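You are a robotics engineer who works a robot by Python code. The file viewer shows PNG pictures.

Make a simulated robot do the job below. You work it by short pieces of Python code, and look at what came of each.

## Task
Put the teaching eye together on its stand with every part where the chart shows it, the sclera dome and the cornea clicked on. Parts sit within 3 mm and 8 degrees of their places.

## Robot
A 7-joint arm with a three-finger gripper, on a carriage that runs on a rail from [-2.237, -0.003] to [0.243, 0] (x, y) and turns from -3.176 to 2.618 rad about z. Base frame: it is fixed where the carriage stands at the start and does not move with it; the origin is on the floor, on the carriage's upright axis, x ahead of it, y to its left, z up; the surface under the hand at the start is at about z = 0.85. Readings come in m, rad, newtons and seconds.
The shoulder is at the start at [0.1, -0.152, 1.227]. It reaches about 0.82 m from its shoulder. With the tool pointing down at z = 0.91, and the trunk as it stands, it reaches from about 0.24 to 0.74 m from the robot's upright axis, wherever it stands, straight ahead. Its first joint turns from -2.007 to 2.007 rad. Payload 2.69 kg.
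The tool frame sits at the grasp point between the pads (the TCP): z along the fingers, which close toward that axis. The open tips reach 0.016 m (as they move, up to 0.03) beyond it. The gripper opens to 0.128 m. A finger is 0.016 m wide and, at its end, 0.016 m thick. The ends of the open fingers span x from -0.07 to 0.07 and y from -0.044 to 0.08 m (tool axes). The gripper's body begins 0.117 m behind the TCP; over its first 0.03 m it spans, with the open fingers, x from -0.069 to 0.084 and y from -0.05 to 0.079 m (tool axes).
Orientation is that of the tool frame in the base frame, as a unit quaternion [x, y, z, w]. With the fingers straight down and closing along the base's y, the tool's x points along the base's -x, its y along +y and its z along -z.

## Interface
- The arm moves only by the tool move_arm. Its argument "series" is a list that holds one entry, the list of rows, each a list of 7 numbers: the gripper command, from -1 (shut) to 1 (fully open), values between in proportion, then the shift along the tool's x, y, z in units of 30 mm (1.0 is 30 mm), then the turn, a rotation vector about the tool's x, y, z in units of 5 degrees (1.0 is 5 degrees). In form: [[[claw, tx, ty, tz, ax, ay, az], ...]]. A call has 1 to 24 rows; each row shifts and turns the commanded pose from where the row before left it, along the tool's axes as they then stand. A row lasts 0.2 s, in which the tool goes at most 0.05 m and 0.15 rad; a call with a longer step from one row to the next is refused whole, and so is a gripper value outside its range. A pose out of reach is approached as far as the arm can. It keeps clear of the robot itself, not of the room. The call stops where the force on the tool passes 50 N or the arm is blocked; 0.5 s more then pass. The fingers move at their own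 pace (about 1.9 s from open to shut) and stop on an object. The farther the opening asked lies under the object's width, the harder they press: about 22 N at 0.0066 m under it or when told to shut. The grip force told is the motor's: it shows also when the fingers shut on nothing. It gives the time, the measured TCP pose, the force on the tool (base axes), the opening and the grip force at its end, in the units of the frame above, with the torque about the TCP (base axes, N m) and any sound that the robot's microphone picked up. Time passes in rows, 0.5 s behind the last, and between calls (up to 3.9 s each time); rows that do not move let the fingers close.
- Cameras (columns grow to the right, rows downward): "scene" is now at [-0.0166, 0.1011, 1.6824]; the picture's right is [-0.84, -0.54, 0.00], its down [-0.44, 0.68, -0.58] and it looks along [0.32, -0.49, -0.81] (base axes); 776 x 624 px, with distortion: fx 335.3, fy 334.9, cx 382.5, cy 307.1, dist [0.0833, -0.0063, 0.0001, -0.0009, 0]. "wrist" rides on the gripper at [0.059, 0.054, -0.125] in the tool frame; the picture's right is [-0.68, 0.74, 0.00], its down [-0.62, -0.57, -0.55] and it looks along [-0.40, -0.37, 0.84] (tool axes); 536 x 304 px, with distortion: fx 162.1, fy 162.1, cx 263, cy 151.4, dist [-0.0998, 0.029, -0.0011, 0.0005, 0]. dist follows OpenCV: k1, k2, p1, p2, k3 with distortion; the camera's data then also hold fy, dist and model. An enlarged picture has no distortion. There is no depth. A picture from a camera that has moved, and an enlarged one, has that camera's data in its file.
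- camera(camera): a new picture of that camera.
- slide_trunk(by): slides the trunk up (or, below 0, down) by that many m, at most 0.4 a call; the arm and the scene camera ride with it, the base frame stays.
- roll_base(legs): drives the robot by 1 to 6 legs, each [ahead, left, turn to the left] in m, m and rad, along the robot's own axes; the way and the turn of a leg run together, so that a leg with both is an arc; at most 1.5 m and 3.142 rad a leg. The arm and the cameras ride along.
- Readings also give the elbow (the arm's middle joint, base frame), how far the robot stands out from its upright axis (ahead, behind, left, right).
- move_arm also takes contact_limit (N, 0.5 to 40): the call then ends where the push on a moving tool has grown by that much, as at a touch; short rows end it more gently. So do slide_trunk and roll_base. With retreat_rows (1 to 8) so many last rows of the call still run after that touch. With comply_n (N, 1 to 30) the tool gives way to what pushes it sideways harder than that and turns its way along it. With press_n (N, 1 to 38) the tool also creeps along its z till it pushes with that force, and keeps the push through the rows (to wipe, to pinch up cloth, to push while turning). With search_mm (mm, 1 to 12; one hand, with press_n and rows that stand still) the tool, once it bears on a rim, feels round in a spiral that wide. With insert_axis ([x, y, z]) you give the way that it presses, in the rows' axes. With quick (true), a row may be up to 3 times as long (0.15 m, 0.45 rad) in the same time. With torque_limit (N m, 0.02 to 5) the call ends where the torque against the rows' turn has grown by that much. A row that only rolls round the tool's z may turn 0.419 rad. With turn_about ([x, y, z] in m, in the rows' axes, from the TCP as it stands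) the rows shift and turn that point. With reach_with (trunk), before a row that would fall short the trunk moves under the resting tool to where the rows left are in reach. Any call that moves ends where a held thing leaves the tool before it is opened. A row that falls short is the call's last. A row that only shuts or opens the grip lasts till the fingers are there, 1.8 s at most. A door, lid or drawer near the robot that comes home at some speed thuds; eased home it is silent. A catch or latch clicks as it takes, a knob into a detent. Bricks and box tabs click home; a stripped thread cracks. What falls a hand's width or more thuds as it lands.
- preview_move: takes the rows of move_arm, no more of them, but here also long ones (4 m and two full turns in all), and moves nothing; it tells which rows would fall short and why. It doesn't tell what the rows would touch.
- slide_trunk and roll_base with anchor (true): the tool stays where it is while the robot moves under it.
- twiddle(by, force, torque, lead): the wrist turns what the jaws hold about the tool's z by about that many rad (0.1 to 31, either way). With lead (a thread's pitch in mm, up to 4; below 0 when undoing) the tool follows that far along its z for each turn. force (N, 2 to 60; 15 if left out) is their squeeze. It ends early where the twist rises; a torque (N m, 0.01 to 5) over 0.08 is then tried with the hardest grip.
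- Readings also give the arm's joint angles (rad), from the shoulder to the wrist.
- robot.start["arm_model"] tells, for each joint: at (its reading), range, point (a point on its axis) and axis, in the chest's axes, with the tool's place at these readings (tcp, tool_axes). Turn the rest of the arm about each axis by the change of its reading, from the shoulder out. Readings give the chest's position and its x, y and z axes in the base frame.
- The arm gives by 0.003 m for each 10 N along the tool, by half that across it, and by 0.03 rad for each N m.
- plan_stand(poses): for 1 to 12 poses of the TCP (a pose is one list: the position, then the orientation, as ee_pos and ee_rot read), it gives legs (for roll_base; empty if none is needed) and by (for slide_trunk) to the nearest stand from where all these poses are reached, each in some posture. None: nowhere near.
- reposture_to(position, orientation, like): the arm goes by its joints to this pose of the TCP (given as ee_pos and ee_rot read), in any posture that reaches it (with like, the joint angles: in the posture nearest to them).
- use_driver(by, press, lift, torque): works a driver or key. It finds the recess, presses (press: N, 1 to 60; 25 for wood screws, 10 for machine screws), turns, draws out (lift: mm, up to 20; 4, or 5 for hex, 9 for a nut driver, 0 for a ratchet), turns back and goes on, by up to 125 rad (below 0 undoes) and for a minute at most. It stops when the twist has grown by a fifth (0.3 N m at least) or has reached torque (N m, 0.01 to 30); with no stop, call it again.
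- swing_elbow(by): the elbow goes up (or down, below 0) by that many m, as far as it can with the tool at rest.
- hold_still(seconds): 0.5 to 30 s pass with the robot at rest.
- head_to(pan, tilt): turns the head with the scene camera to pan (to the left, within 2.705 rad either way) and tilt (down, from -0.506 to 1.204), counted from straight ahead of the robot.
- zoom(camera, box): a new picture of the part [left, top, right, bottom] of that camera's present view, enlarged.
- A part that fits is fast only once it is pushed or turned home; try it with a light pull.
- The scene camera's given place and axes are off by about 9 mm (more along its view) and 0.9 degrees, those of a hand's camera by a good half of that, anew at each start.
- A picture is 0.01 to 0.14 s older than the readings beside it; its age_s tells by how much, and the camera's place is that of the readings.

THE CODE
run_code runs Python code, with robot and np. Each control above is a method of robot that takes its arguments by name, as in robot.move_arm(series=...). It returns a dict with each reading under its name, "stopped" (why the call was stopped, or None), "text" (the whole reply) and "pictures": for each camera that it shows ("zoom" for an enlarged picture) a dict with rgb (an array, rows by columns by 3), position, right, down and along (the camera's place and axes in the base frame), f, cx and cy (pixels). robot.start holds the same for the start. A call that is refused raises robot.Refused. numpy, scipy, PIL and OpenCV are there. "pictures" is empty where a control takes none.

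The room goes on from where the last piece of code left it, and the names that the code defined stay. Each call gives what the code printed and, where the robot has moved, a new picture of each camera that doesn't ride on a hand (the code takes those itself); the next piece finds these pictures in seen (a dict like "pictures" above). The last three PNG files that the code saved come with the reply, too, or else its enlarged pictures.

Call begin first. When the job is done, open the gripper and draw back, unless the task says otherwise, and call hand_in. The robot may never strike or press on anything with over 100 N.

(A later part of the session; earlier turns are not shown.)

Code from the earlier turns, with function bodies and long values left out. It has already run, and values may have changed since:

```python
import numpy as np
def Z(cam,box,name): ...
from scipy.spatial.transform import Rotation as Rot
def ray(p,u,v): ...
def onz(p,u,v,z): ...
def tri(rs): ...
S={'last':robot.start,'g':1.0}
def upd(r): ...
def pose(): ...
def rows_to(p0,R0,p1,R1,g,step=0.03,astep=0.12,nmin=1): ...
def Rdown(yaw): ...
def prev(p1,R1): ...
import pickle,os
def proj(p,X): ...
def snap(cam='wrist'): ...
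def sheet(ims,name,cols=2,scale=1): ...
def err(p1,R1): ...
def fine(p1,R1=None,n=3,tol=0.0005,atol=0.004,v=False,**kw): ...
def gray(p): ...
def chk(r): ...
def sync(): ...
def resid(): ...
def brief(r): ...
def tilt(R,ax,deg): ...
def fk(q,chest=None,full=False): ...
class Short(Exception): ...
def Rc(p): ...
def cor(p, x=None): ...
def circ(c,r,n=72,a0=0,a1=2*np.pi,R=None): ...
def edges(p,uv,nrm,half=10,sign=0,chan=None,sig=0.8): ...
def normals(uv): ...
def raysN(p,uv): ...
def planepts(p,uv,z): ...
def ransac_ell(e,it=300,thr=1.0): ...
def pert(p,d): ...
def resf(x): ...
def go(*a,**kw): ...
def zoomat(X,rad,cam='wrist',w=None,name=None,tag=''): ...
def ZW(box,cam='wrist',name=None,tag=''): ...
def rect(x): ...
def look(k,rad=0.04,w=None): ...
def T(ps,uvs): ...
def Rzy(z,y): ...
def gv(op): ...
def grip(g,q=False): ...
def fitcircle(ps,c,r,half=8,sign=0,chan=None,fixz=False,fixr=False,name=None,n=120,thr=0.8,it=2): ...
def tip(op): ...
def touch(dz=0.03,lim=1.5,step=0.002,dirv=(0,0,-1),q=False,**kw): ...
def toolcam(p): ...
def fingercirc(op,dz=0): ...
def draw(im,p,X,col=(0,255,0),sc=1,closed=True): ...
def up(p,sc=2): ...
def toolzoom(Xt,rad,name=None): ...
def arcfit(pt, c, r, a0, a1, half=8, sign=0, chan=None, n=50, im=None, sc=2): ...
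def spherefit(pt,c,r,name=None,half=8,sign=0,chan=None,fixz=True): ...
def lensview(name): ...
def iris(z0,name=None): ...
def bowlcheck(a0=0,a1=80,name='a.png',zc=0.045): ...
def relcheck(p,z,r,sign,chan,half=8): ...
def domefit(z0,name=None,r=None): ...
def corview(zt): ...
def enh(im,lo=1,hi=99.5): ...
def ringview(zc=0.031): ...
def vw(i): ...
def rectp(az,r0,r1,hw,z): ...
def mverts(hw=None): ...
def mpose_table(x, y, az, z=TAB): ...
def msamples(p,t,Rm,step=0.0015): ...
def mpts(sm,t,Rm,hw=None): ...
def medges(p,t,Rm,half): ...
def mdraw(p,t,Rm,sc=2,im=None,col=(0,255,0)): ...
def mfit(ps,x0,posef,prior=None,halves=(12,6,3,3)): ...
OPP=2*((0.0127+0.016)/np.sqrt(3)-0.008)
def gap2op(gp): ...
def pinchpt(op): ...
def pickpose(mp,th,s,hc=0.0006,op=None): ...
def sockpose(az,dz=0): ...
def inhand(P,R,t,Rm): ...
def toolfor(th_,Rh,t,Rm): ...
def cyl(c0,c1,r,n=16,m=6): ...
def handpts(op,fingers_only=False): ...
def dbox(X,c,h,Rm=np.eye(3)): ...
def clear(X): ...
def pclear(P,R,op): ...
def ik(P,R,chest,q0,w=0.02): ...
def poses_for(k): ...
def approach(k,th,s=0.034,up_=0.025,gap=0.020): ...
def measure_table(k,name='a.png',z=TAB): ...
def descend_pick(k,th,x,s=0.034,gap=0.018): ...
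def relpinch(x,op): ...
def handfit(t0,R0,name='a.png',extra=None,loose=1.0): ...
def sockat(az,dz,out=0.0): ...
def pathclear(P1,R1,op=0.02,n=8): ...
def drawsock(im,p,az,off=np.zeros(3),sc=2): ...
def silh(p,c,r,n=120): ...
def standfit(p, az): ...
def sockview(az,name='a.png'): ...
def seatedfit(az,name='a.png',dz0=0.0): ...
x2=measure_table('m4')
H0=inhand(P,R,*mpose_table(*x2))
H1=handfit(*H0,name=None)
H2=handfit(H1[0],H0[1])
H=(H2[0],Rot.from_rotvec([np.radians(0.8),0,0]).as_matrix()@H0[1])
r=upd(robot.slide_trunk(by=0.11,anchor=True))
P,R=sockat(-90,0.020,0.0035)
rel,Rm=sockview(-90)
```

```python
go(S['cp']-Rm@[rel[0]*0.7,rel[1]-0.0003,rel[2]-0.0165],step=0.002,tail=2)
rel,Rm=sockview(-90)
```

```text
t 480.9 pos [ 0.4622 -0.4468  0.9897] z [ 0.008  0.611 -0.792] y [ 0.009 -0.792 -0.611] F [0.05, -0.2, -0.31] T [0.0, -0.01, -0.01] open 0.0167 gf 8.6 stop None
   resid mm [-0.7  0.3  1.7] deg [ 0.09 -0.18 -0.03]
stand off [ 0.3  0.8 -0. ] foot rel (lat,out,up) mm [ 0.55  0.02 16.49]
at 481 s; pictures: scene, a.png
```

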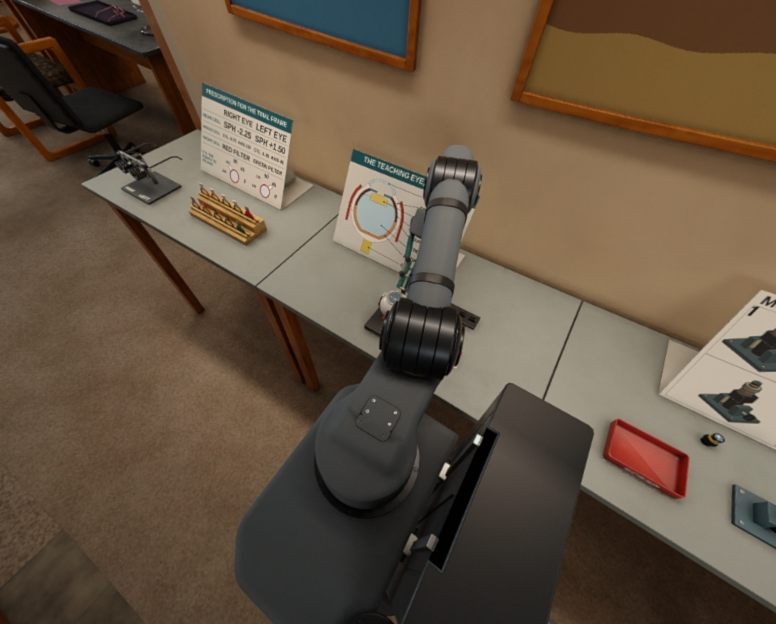

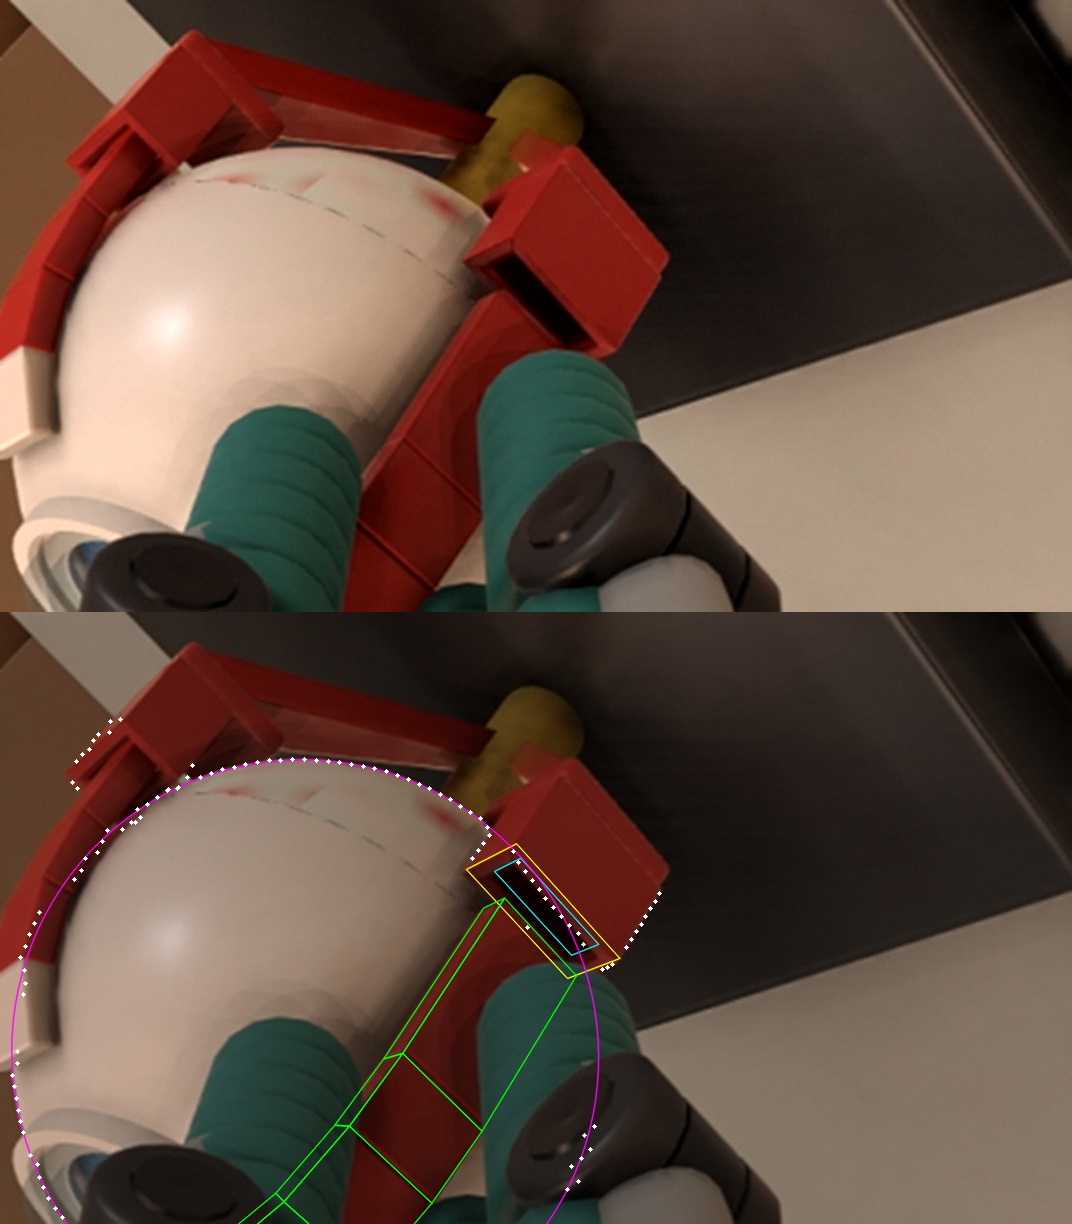

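```python
go(S['cp']-Rm@[0.0004,-0.0002,0.001],q=True)
r=touch(0.016,1.5,0.001)
r=upd(robot.hold_still(seconds=0.5));brief(r)
rel,Rm=sockview(-90)
```

```text
t 485.6 pos [ 0.4617 -0.4474  0.9726] z [ 0.008  0.611 -0.792] y [ 0.009 -0.792 -0.611] F [-1.0, 0.7, 0.6] T [0.01, 0.02, 0.0] open 0.0167 gf 8.4 stop stopped in row 17: the force on the tool changed by as much as was asked; the commanded pose now lies on the row's line, as far along as the tool got
   | stopped in row 17: the force on the tool changed by as much as was asked; the commanded pose now lies on the row's line, as far along as the tool got
   resid mm [-1.3  0.   0.9] deg [ 0.05 -0.1  -0.02]
   (synced)
t 486.1 pos [ 0.4617 -0.4474  0.9726] z [ 0.008  0.611 -0.792] y [ 0.009 -0.792 -0.611] F [-0.19, 0.2, 0.28] T [0.02, 0.04, -0.02] open 0.0167 gf 9.1 stop None
stand off [ 0.2  0.1 -0.6] foot rel (lat,out,up) mm [-0.25  1.13  0.99]
at 486 s; pictures: scene, a.png
```

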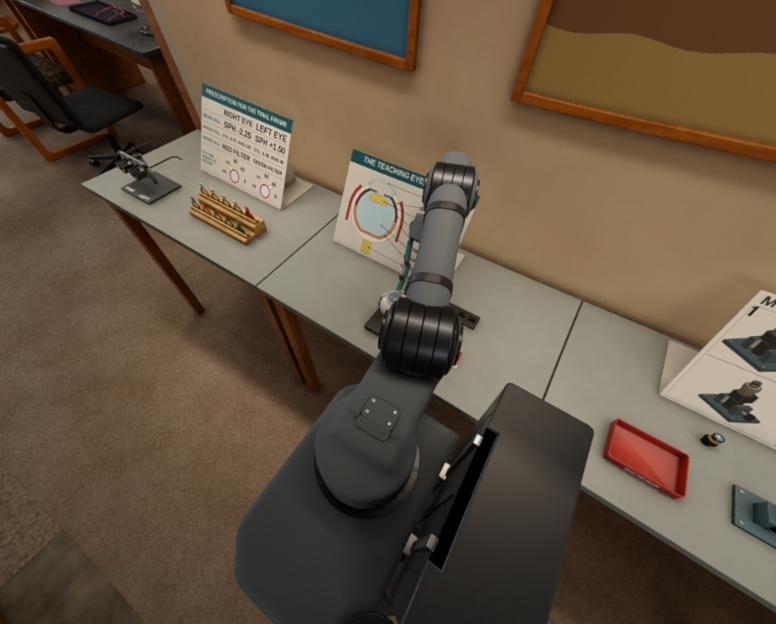

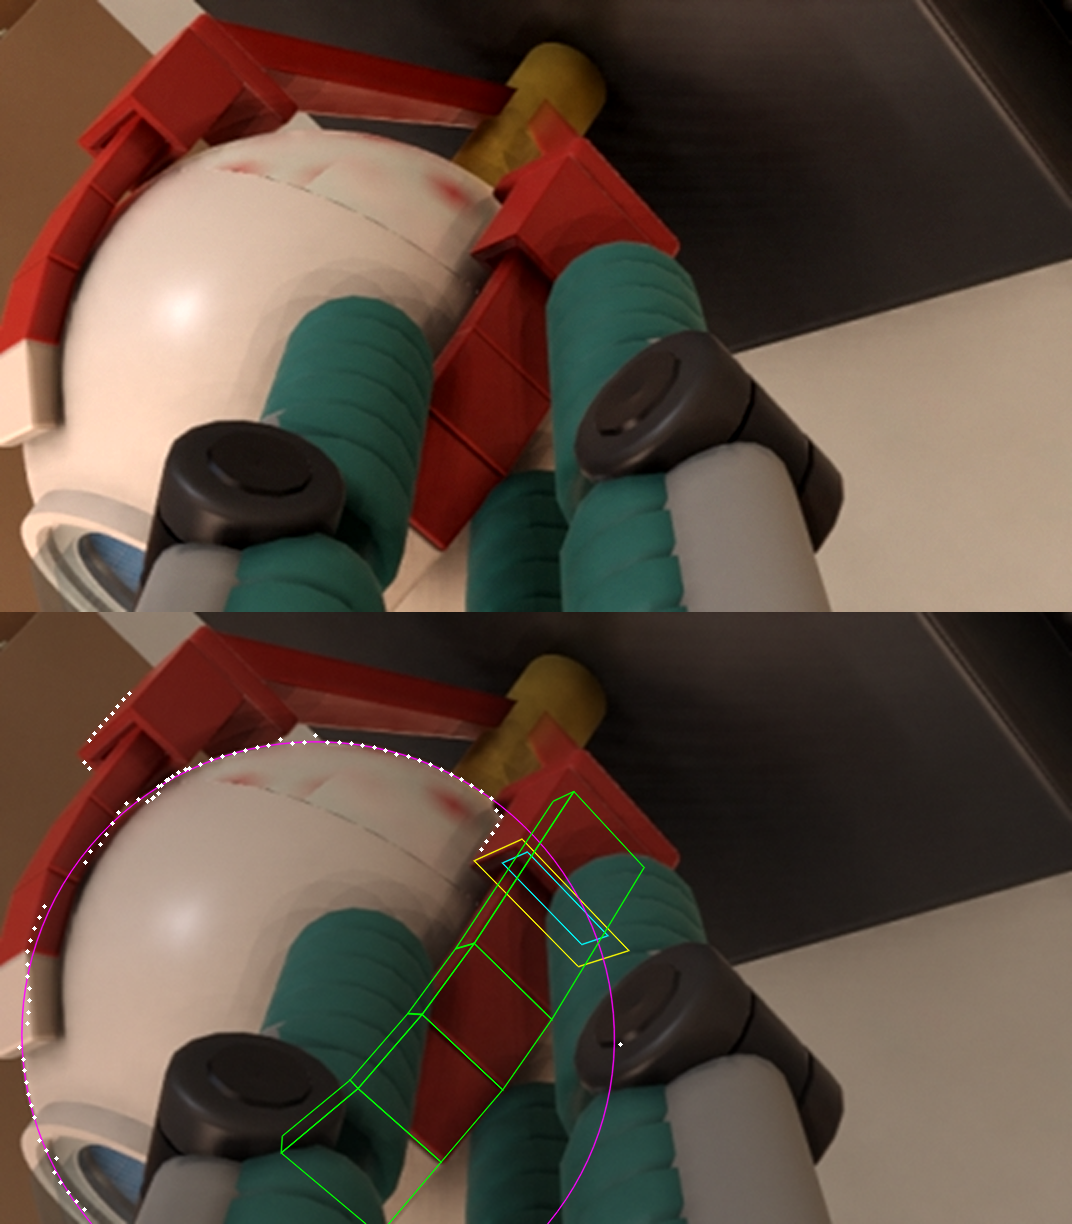

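```python
r=grip(gv(0.026)); r=upd(robot.hold_still(seconds=0.7));brief(r)
H=(np.array([0,0,0.0]),np.eye(3))
P=S['cp']-S['cR'].apply([0,0,0.035]);pathclear(P,S['cR'],0.06)
go(P,step=0.005,q=True);grip(gv(0.06),q=True)
im=seatedfit(-90)
```

```text
t 486.9 pos [ 0.4617 -0.4473  0.9726] z [ 0.004  0.608 -0.794] y [ 0.008 -0.794 -0.608] F [0.4, 0.07, -0.13] T [0.0, 0.01, -0.01] open 0.0258 gf 0.0 stop None
t 487.6 pos [ 0.4617 -0.4473  0.9726] z [ 0.004  0.608 -0.794] y [ 0.008 -0.794 -0.608] F [0.03, -0.13, 0.19] T [0.0, 0.02, 0.0] open 0.0258 gf 0.0 stop None
{'chart': 53, 'table': 71, 'rackb': 103, 'racks': 107, 'base': 63, 'eye': -14, 'sock': 2, 'wall': 92}
n [57] med px 0.53
az -90 foot off mm (lat,out,up) [-0.05  0.2   0.06] tilt deg [5.1 1.2 0.3] stand off [ 0.9  2.1 -1. ]
at 490 s; pictures: scene, a.png
```

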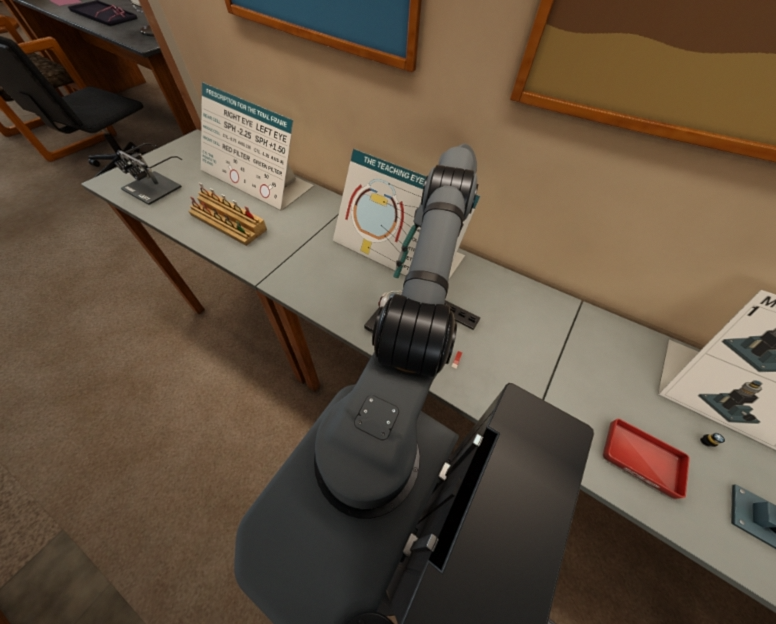

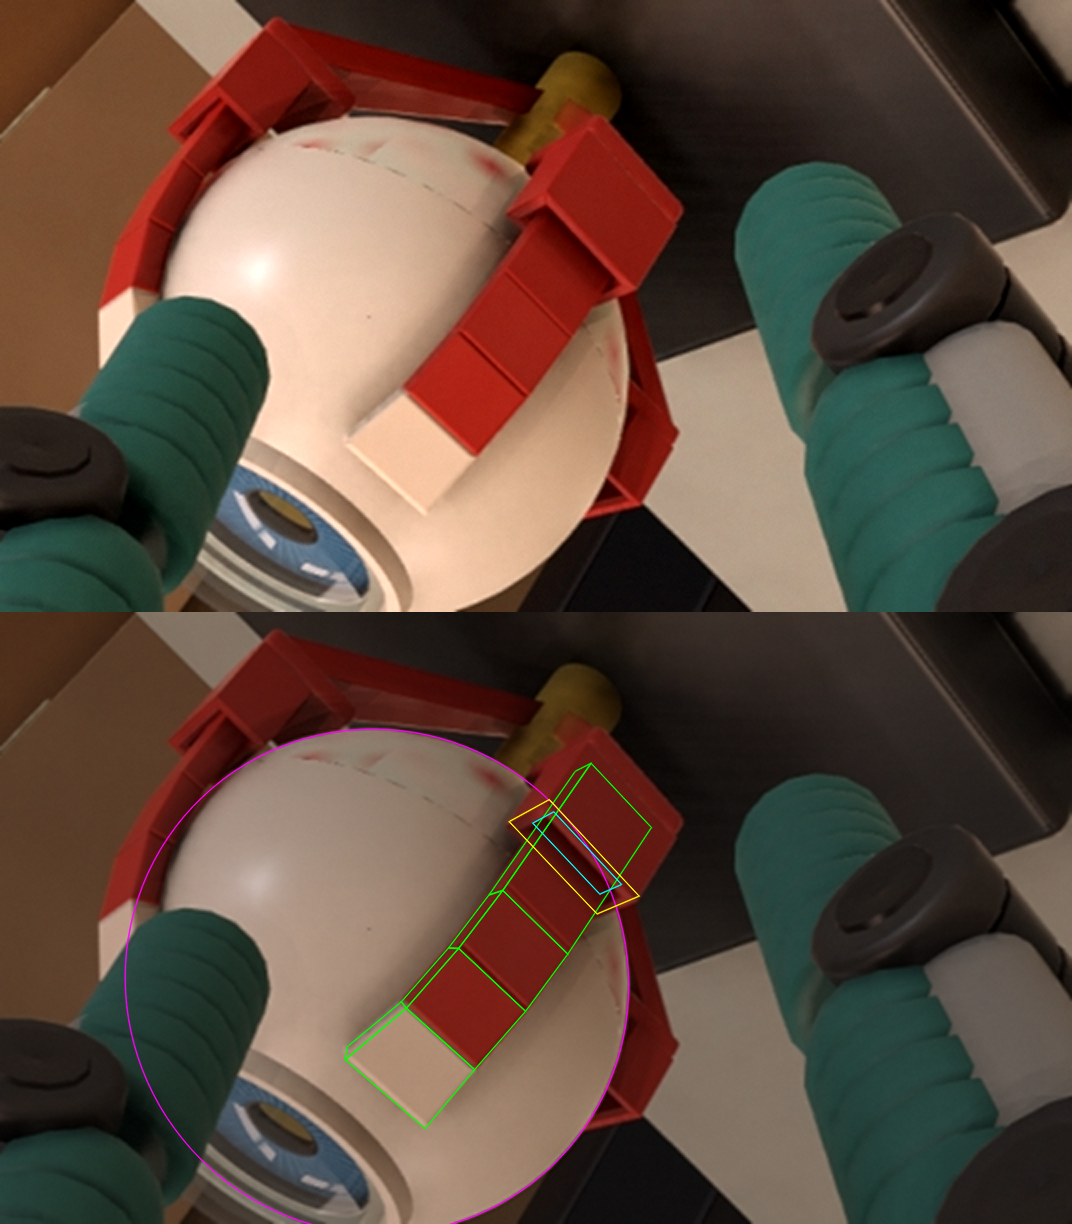

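```python
for P,R in [([0.46,-0.46,1.06],tilt(Rdown(-90),[1,0,0],20)),([0.42,-0.45,1.06],Rdown(-60)),([0.37,-0.45,1.05],Rdown(30)),([0.37,-0.46,1.02],Rdown(90))]:
    assert pathclear(P,R,0.06)>0.012
    go(P,R,step=0.02,q=True)
grip(gv(gap2op(0.020)),q=True)
P,R=approach('m2',28)
assert pathclear(P+[0,0,0.05],R,0.026)>0.02
go(P+[0,0,0.05],R,q=True,step=0.02)
assert pathclear(P,R,0.026)>0.012
go(P,R,step=0.012,tail=2);print(S['last']['joint angles'])
x=measure_table('m2')
```

```text
{'chart': 53, 'table': 99, 'rackb': 119, 'racks': 116, 'base': 97, 'eye': 11, 'sock': 30, 'wall': 92}
Traceback (most recent call last):
  File "code95", line 3, in <module>
    assert pathclear(P,R,0.06)>0.012
           ^^^^^^^^^^^^^^^^^^^^^^^^^
AssertionError
at 490 s; pictures: none, as the robot has not moved
```

```python
grip(gv(gap2op(0.020)),q=True)
for P,R in [([0.46,-0.46,1.06],tilt(Rdown(-90),[1,0,0],20)),([0.42,-0.45,1.06],Rdown(-60)),([0.37,-0.45,1.05],Rdown(30)),([0.37,-0.46,1.02],Rdown(90))]:
    assert pathclear(P,R,0.026)>0.018
    go(P,R,step=0.02,q=True)
P,R=approach('m2',28)
assert pathclear(P+[0,0,0.05],R,0.026)>0.02
go(P+[0,0,0.05],R,q=True,step=0.02)
assert pathclear(P,R,0.026)>0.012
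go(P,R,step=0.012,tail=2);print(S['last']['joint angles'])
x=measure_table('m2')
```

```text
{'chart': 53, 'table': 109, 'rackb': 129, 'racks': 127, 'base': 102, 'eye': 11, 'sock': 30, 'wall': 92}
Traceback (most recent call last):
  File "code96", line 4, in <module>
    assert pathclear(P,R,0.026)>0.018
           ^^^^^^^^^^^^^^^^^^^^^^^^^^
AssertionError
at 492 s; pictures: scene
```

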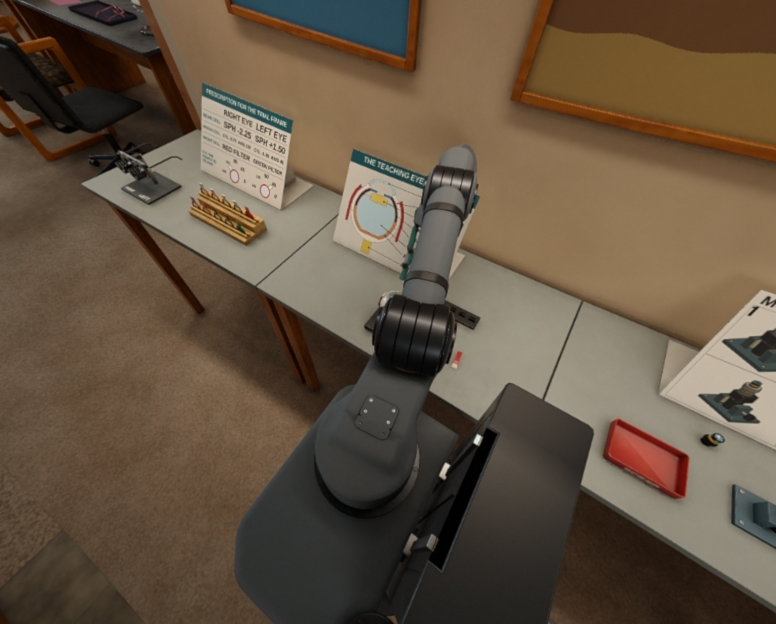

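```python
NOH=(np.array([0,0,-0.2]),np.eye(3));H=NOH
for P,R in [([0.46,-0.46,1.06],tilt(Rdown(-90),[1,0,0],20)),([0.42,-0.45,1.06],Rdown(-60)),([0.37,-0.45,1.05],Rdown(30)),([0.37,-0.46,1.02],Rdown(90))]:
    assert pathclear(P,R,0.026)>0.018
    go(P,R,step=0.02,q=True)
P,R=approach('m2',28)
assert pathclear(P+[0,0,0.05],R,0.026)>0.02
go(P+[0,0,0.05],R,q=True,step=0.02)
assert pathclear(P,R,0.026)>0.012
go(P,R,step=0.012,tail=2);print(S['last']['joint angles'])
x=measure_table('m2')
```

```text
{'chart': 53, 'table': 109, 'rackb': 129, 'racks': 127, 'base': 102, 'eye': 31, 'sock': 47, 'wall': 92}
{'chart': 133, 'table': 172, 'rackb': 177, 'racks': 167, 'base': 164, 'eye': 60, 'sock': 98, 'wall': 183}
{'chart': 166, 'table': 170, 'rackb': 163, 'racks': 150, 'base': 159, 'eye': 60, 'sock': 98, 'wall': 292}
{'chart': 149, 'table': 140, 'rackb': 134, 'racks': 121, 'base': 130, 'eye': 70, 'sock': 81, 'wall': 283}
{'chart': 91, 'table': 75, 'rackb': 72, 'racks': 65, 'base': 69, 'eye': 62, 'sock': 58, 'wall': 134}
{'chart': 67, 'table': 25, 'rackb': 31, 'racks': 33, 'base': 26, 'eye': 62, 'sock': 57, 'wall': 134}
t 502.6 pos [ 0.37   -0.4685  0.9093] z [-0.006  0.473 -0.881] y [-0.007  0.881  0.473] F [0.31, -0.07, -0.65] T [-0.02, -0.02, -0.02] open 0.0259 gf 0.0 stop None
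   resid mm [ 0.4  0.3 -0.4] deg [ 0.24  0.11 -0.08]
[1.588, -0.222, 1.227, 1.248, -0.284, 1.36, -1.819]
n [50] med px 0.24
m2 dx mm [-1.89  0.22] daz -0.03
at 503 s; pictures: scene, a.png
```

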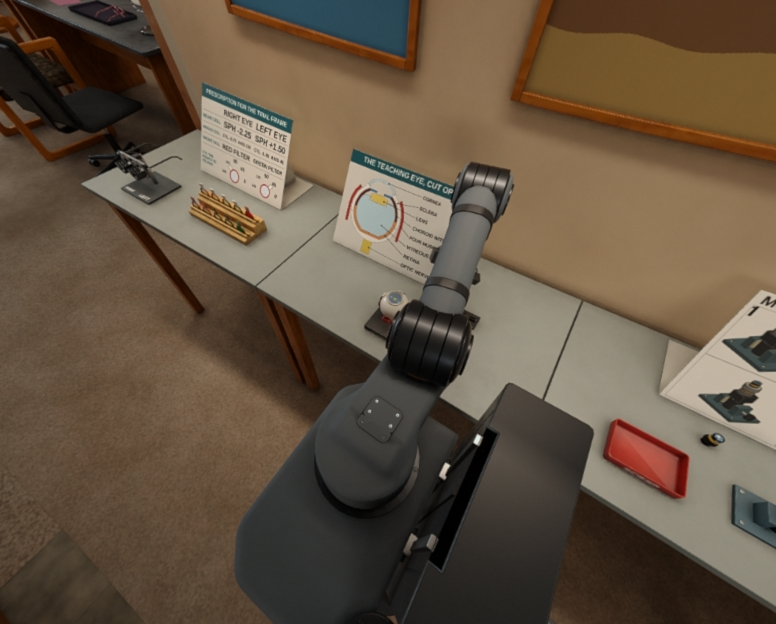

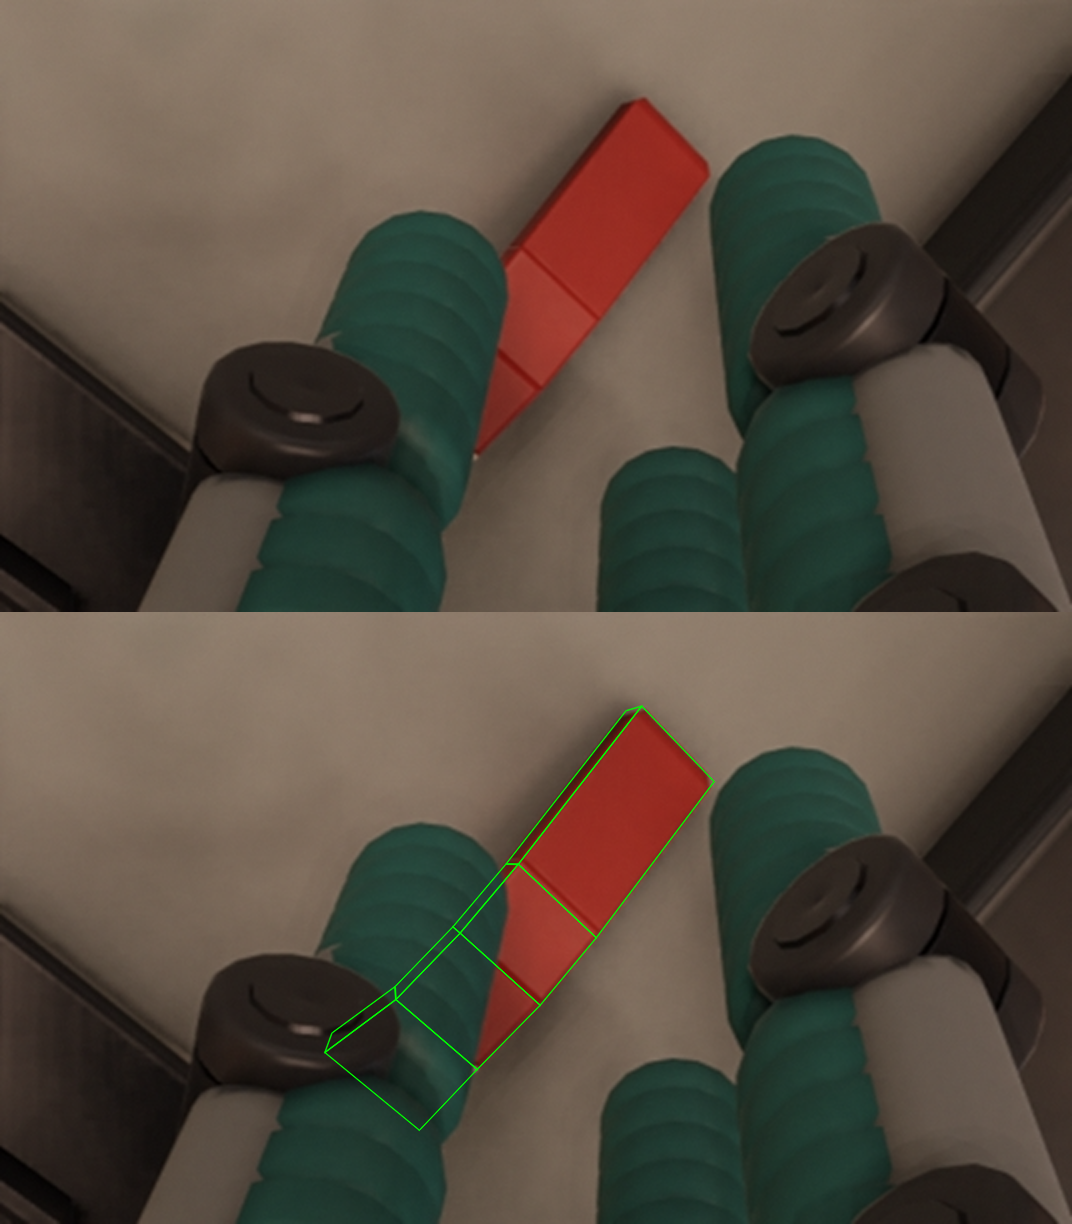

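```python
r=descend_pick('m2',28,x,s=0.035,gap=0.0195)
x2=measure_table('m2');relpinch(x2,S['last']['opening'])
```

```text
t 506.4 pos [ 0.3698 -0.4721  0.883 ] z [-0.002  0.464 -0.886] y [-0.008  0.886  0.464] F [0.3, -0.4, 0.7] T [-0.04, 0.01, 0.0] open 0.0243 gf 0.0 stop stopped in row 12: the force on the tool changed by as much as was asked; the commanded pose now lies on the row's line, as far along as the tool got
   | stopped in row 12: the force on the tool changed by as much as was asked; the commanded pose now lies on the row's line, as far along as the tool got
   resid mm [ 1.  -1.3  1.5] deg [-0.29 -0.09 -0.05]
   (synced)
expected z 0.8846164793509421
n [53] med px 0.21
m2 dx mm [-0.11 -1.03] daz -0.07
pinch s,lat,h mm [36.3  0.4  2.2]
at 506 s; pictures: scene, a.png
```

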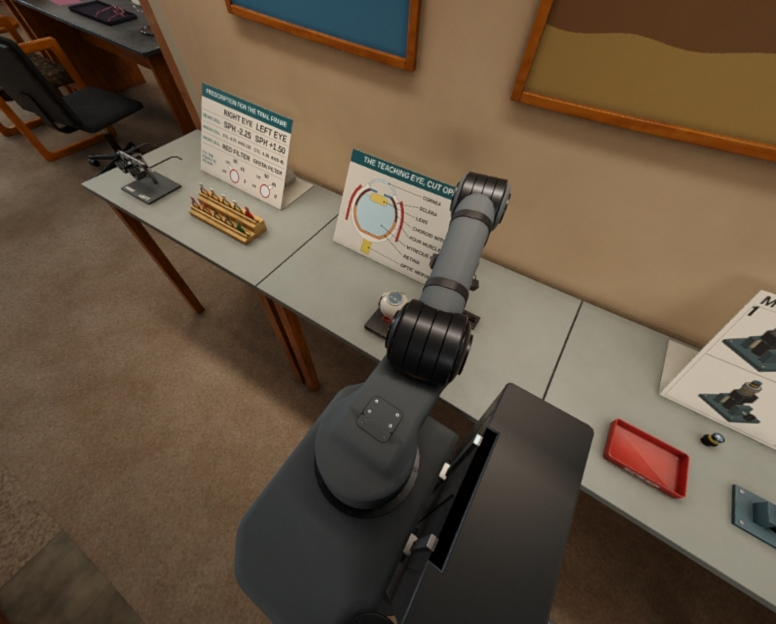

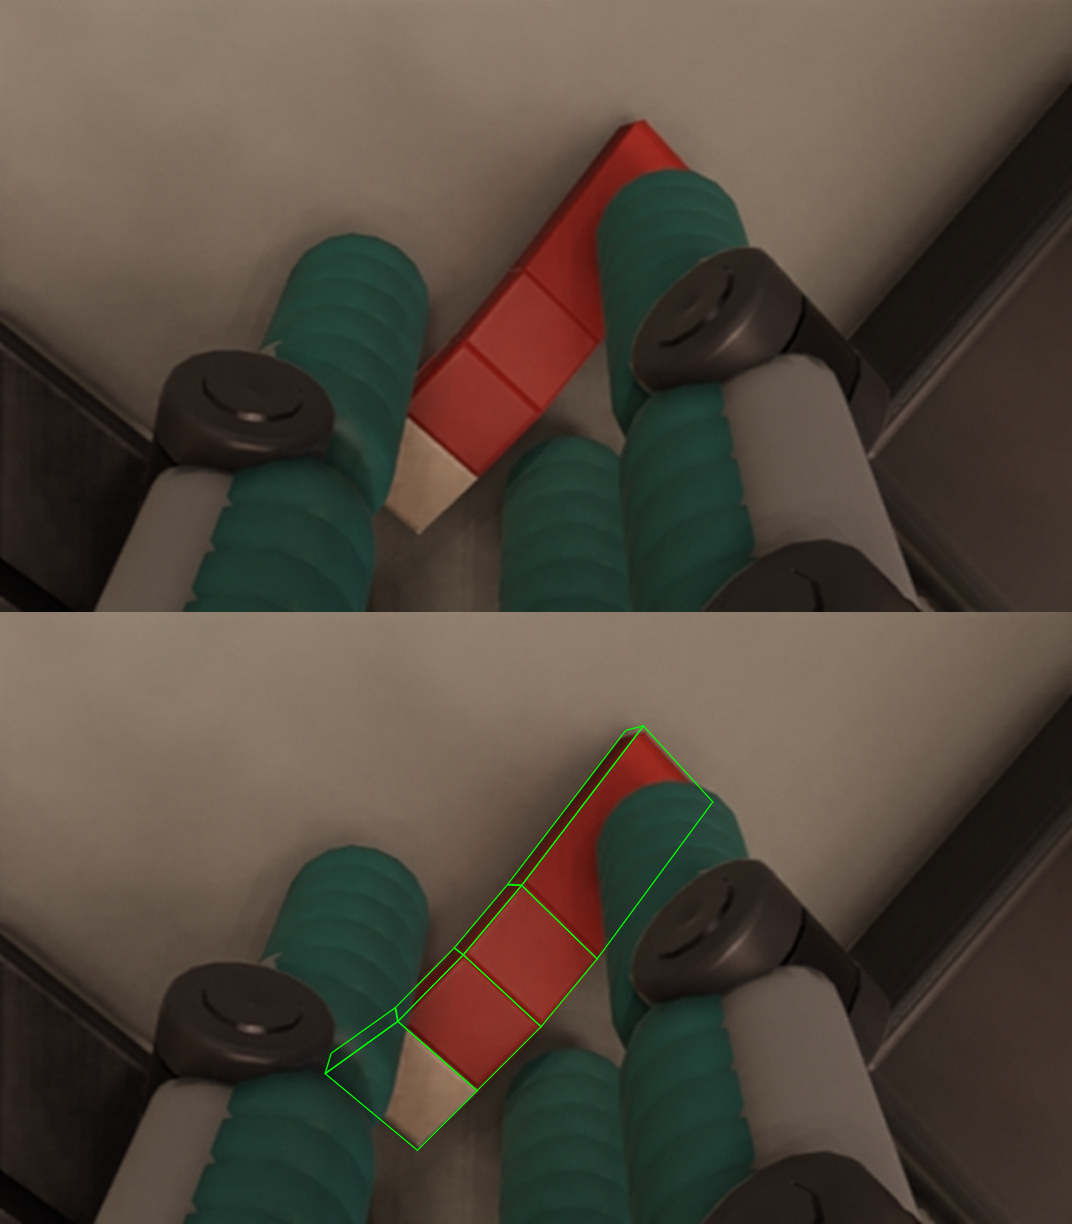

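```python
def pinch_now(k,th):
    P,R=pose();zt=(P+R.apply(pinchpt(S['last']['opening'])))[2]-0.008*np.sin(np.radians(th))+0.0003
    x2=measure_table(k,'c.png',z=zt);H0=inhand(P,R,*mpose_table(*x2,z=zt));print('H0',np.round(H0[0]*1000,1))
    r=grip(gv(0.0128)); r=upd(robot.hold_still(seconds=0.5));brief(r)
    assert 0.015<r['opening']<0.019
    H1=handfit(*H0,name=None)
    go(S['cp']+[0,0,0.010],step=0.003,tail=1)
    H2=handfit(H1[0],H0[1]);return H0,H2
H0,H2=pinch_now('m2',28)
os.remove('c.png')
```

```text
n [55] med px 0.24
m2 dx mm [ 0.28 -0.94] daz 0.1
H0 [ 0.  21.8 47.8]
t 507.6 pos [ 0.3682 -0.4716  0.8852] z [-0.002  0.464 -0.886] y [-0.008  0.886  0.464] F [-0.23, 0.32, 0.12] T [0.0, -0.02, 0.0] open 0.0161 gf 8.1 stop None
t 508.1 pos [ 0.3682 -0.4716  0.8852] z [-0.002  0.464 -0.886] y [-0.008  0.886  0.464] F [0.09, 0.09, 0.21] T [-0.01, -0.02, 0.02] open 0.0161 gf 9.0 stop None
n [43] med px 0.24
shift mm [ 0.58 -0.19  0.05] rot deg [ 0.9  -0.28  1.01] base in tool [-0.  21.3 48.4]
t 509.2 pos [ 0.3691 -0.4719  0.8923] z [-0.002  0.464 -0.886] y [-0.008  0.886  0.464] F [1.5, 0.4, 0.3] T [0.0, 0.02, -0.02] open 0.0161 gf 9.2 stop None
   resid mm [ 0.3 -1.1 -0.7] deg [-0.29 -0.09 -0.05]
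n [46] med px 0.21
shift mm [ 0.52  0.15 -0.06] rot deg [ 0.67 -0.22  1.17] base in tool [-0.2 21.2 48.6]
at 509 s; pictures: scene, a.png
```

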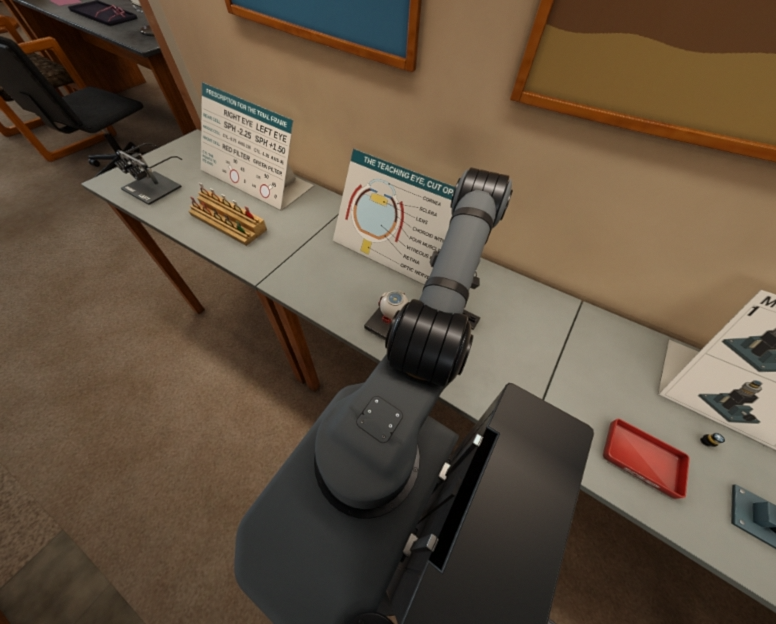

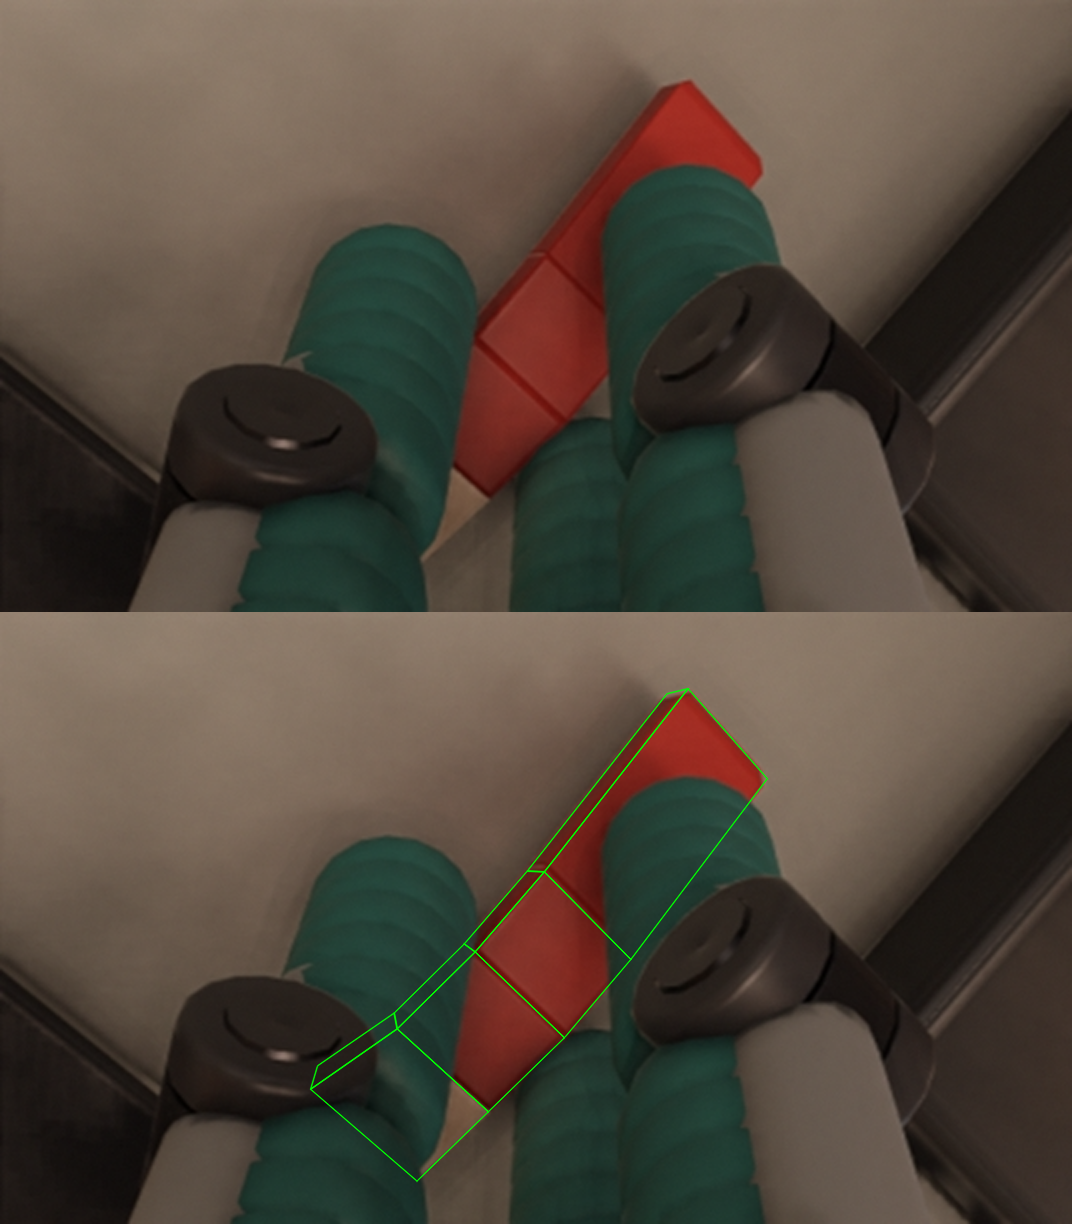

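```python
H=(H2[0],Rot.from_rotvec(np.radians([0.3,0,0.8])).as_matrix()@H0[1])
go(np.r_[S['cp'][:2],1.0],step=0.012,q=True)
for P,R in [([0.38,-0.43,1.07],Rdown(90)),([0.46,-0.34,1.08],Rdown(90))]:
    assert pathclear(P,R)>0.025
    go(P,R,step=0.015,astep=0.08,q=True)
r=upd(robot.slide_trunk(by=-0.12,anchor=True)); brief(r)
r=upd(robot.roll_base(legs=[[-0.26,0,0]],anchor=True)); brief(r); print(r['joint angles'],r['chest position'],r['robot x, y, heading']); sync()
P,R=sockat(90,0.07,0.02);pathclear(P,R);prev(P,R)
print(ik(P,R,np.array(r['chest position']),np.array(r['joint angles'])))
```

```text
{'chart': 109, 'table': 115, 'rackb': 108, 'racks': 96, 'base': 107, 'eye': 62, 'sock': 64, 'wall': 133}
{'chart': 196, 'table': 170, 'rackb': 184, 'racks': 178, 'base': 159, 'eye': 51, 'sock': 89, 'wall': 313}
t 518.5 pos [ 0.4604 -0.3406  1.0823] z [-0.004  0.002 -1.   ] y [0.002 1.    0.002] F [-0.4, -0.1, -1.0] T [0.01, 0.02, 0.01] open 0.0161 gf 8.3 stop None
t 524.4 pos [ 0.4648 -0.3399  1.0819] z [-0.004  0.002 -1.   ] y [0.002 1.    0.002] F [-0.2, -0.1, -0.3] T [-0.02, -0.01, 0.0] open 0.0161 gf 8.5 stop None
[0.939, -0.382, 0.515, 1.227, -0.51, 1.681, -1.061] [-0.036, 0.0008, 1.1347] [-0.0353, -0.0002, 0.005]
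{'chart': 278, 'table': 141, 'rackb': 230, 'racks': 237, 'base': 129, 'eye': 37, 'sock': 58, 'wall': 402}
every row is in reach
(array([ 1.1296, -1.29  ,  0.5748,  1.7812, -1.364 ,  1.4137,  0.3082]), np.float64(0.0007327383771858905))
at 524 s; pictures: scene
```

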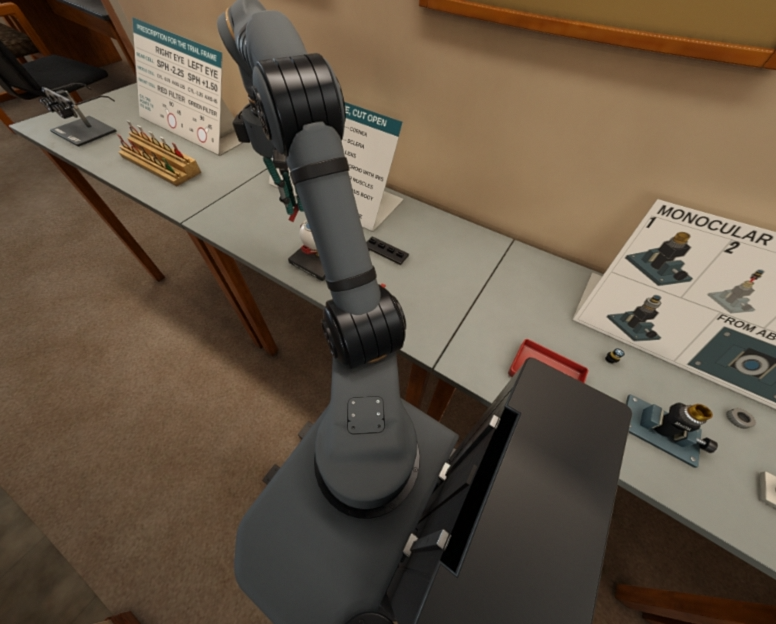

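```python
go(P,R,step=0.012,astep=0.08,tail=1);print(S['last']['joint angles'])
H3=handfit(*H,name='b.png')
P,R=sockat(90,0.05,0.016);go(P,R,step=0.008,tail=1)
P,R=sockat(90,0.035,0.012);go(P,R,step=0.008,tail=1)
P,R=sockat(90,0.020,0.0035);go(P,R,step=0.004,tail=2);print(S['last']['joint angles'])
rel,Rm=sockview(90)
```

```text
t 527.2 pos [ 0.4623 -0.2979  1.0388] z [ 0.011 -0.771 -0.637] y [-0.01   0.637 -0.771] F [0.1, -0.4, -0.7] T [-0.04, -0.02, 0.02] open 0.0161 gf 9.0 stop None
   resid mm [-0.9 -0.7  0.4] deg [ 0.04 -0.33  0.11]
[0.717, -0.782, 0.421, 2.075, -1.422, 1.253, 0.466]
n [37] med px 0.52
shift mm [ 0.66  0.69 -2.42] rot deg [ 1.01 -2.83 -1.79] base in tool [ 0.4 21.6 46.7]
t 528.3 pos [ 0.462  -0.3004  1.0178] z [ 0.007 -0.773 -0.634] y [-0.014  0.634 -0.773] F [0.0, -0.5, -1.0] T [0.01, 0.01, -0.03] open 0.0161 gf 8.4 stop None
   resid mm [-1.2  0.8 -0.6] deg [-0.22  0.03  0.06]
t 529.1 pos [ 0.4618 -0.3044  1.0033] z [ 0.007 -0.773 -0.634] y [-0.014  0.634 -0.773] F [0.7, -0.5, 0.4] T [0.0, -0.01, 0.0] open 0.0161 gf 8.7 stop None
   resid mm [-1.4  0.8 -0.1] deg [-0.22  0.03  0.06]
t 530.6 pos [ 0.463  -0.3133  0.9893] z [ 0.004 -0.772 -0.635] y [-0.014  0.635 -0.772] F [0.29, -0.09, -0.24] T [-0.03, 0.01, -0.01] open 0.0161 gf 8.5 stop None
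   resid mm [-0.3  0.4  0.9] deg [-0.12  0.09 -0.09]
[0.768, -0.798, 0.572, 2.086, -1.499, 1.154, 0.654]
stand off [-0.3 -0.8 -1.5] foot rel (lat,out,up) mm [-0.29  4.02 21.42]
at 531 s; pictures: scene, b.png, a.png
```

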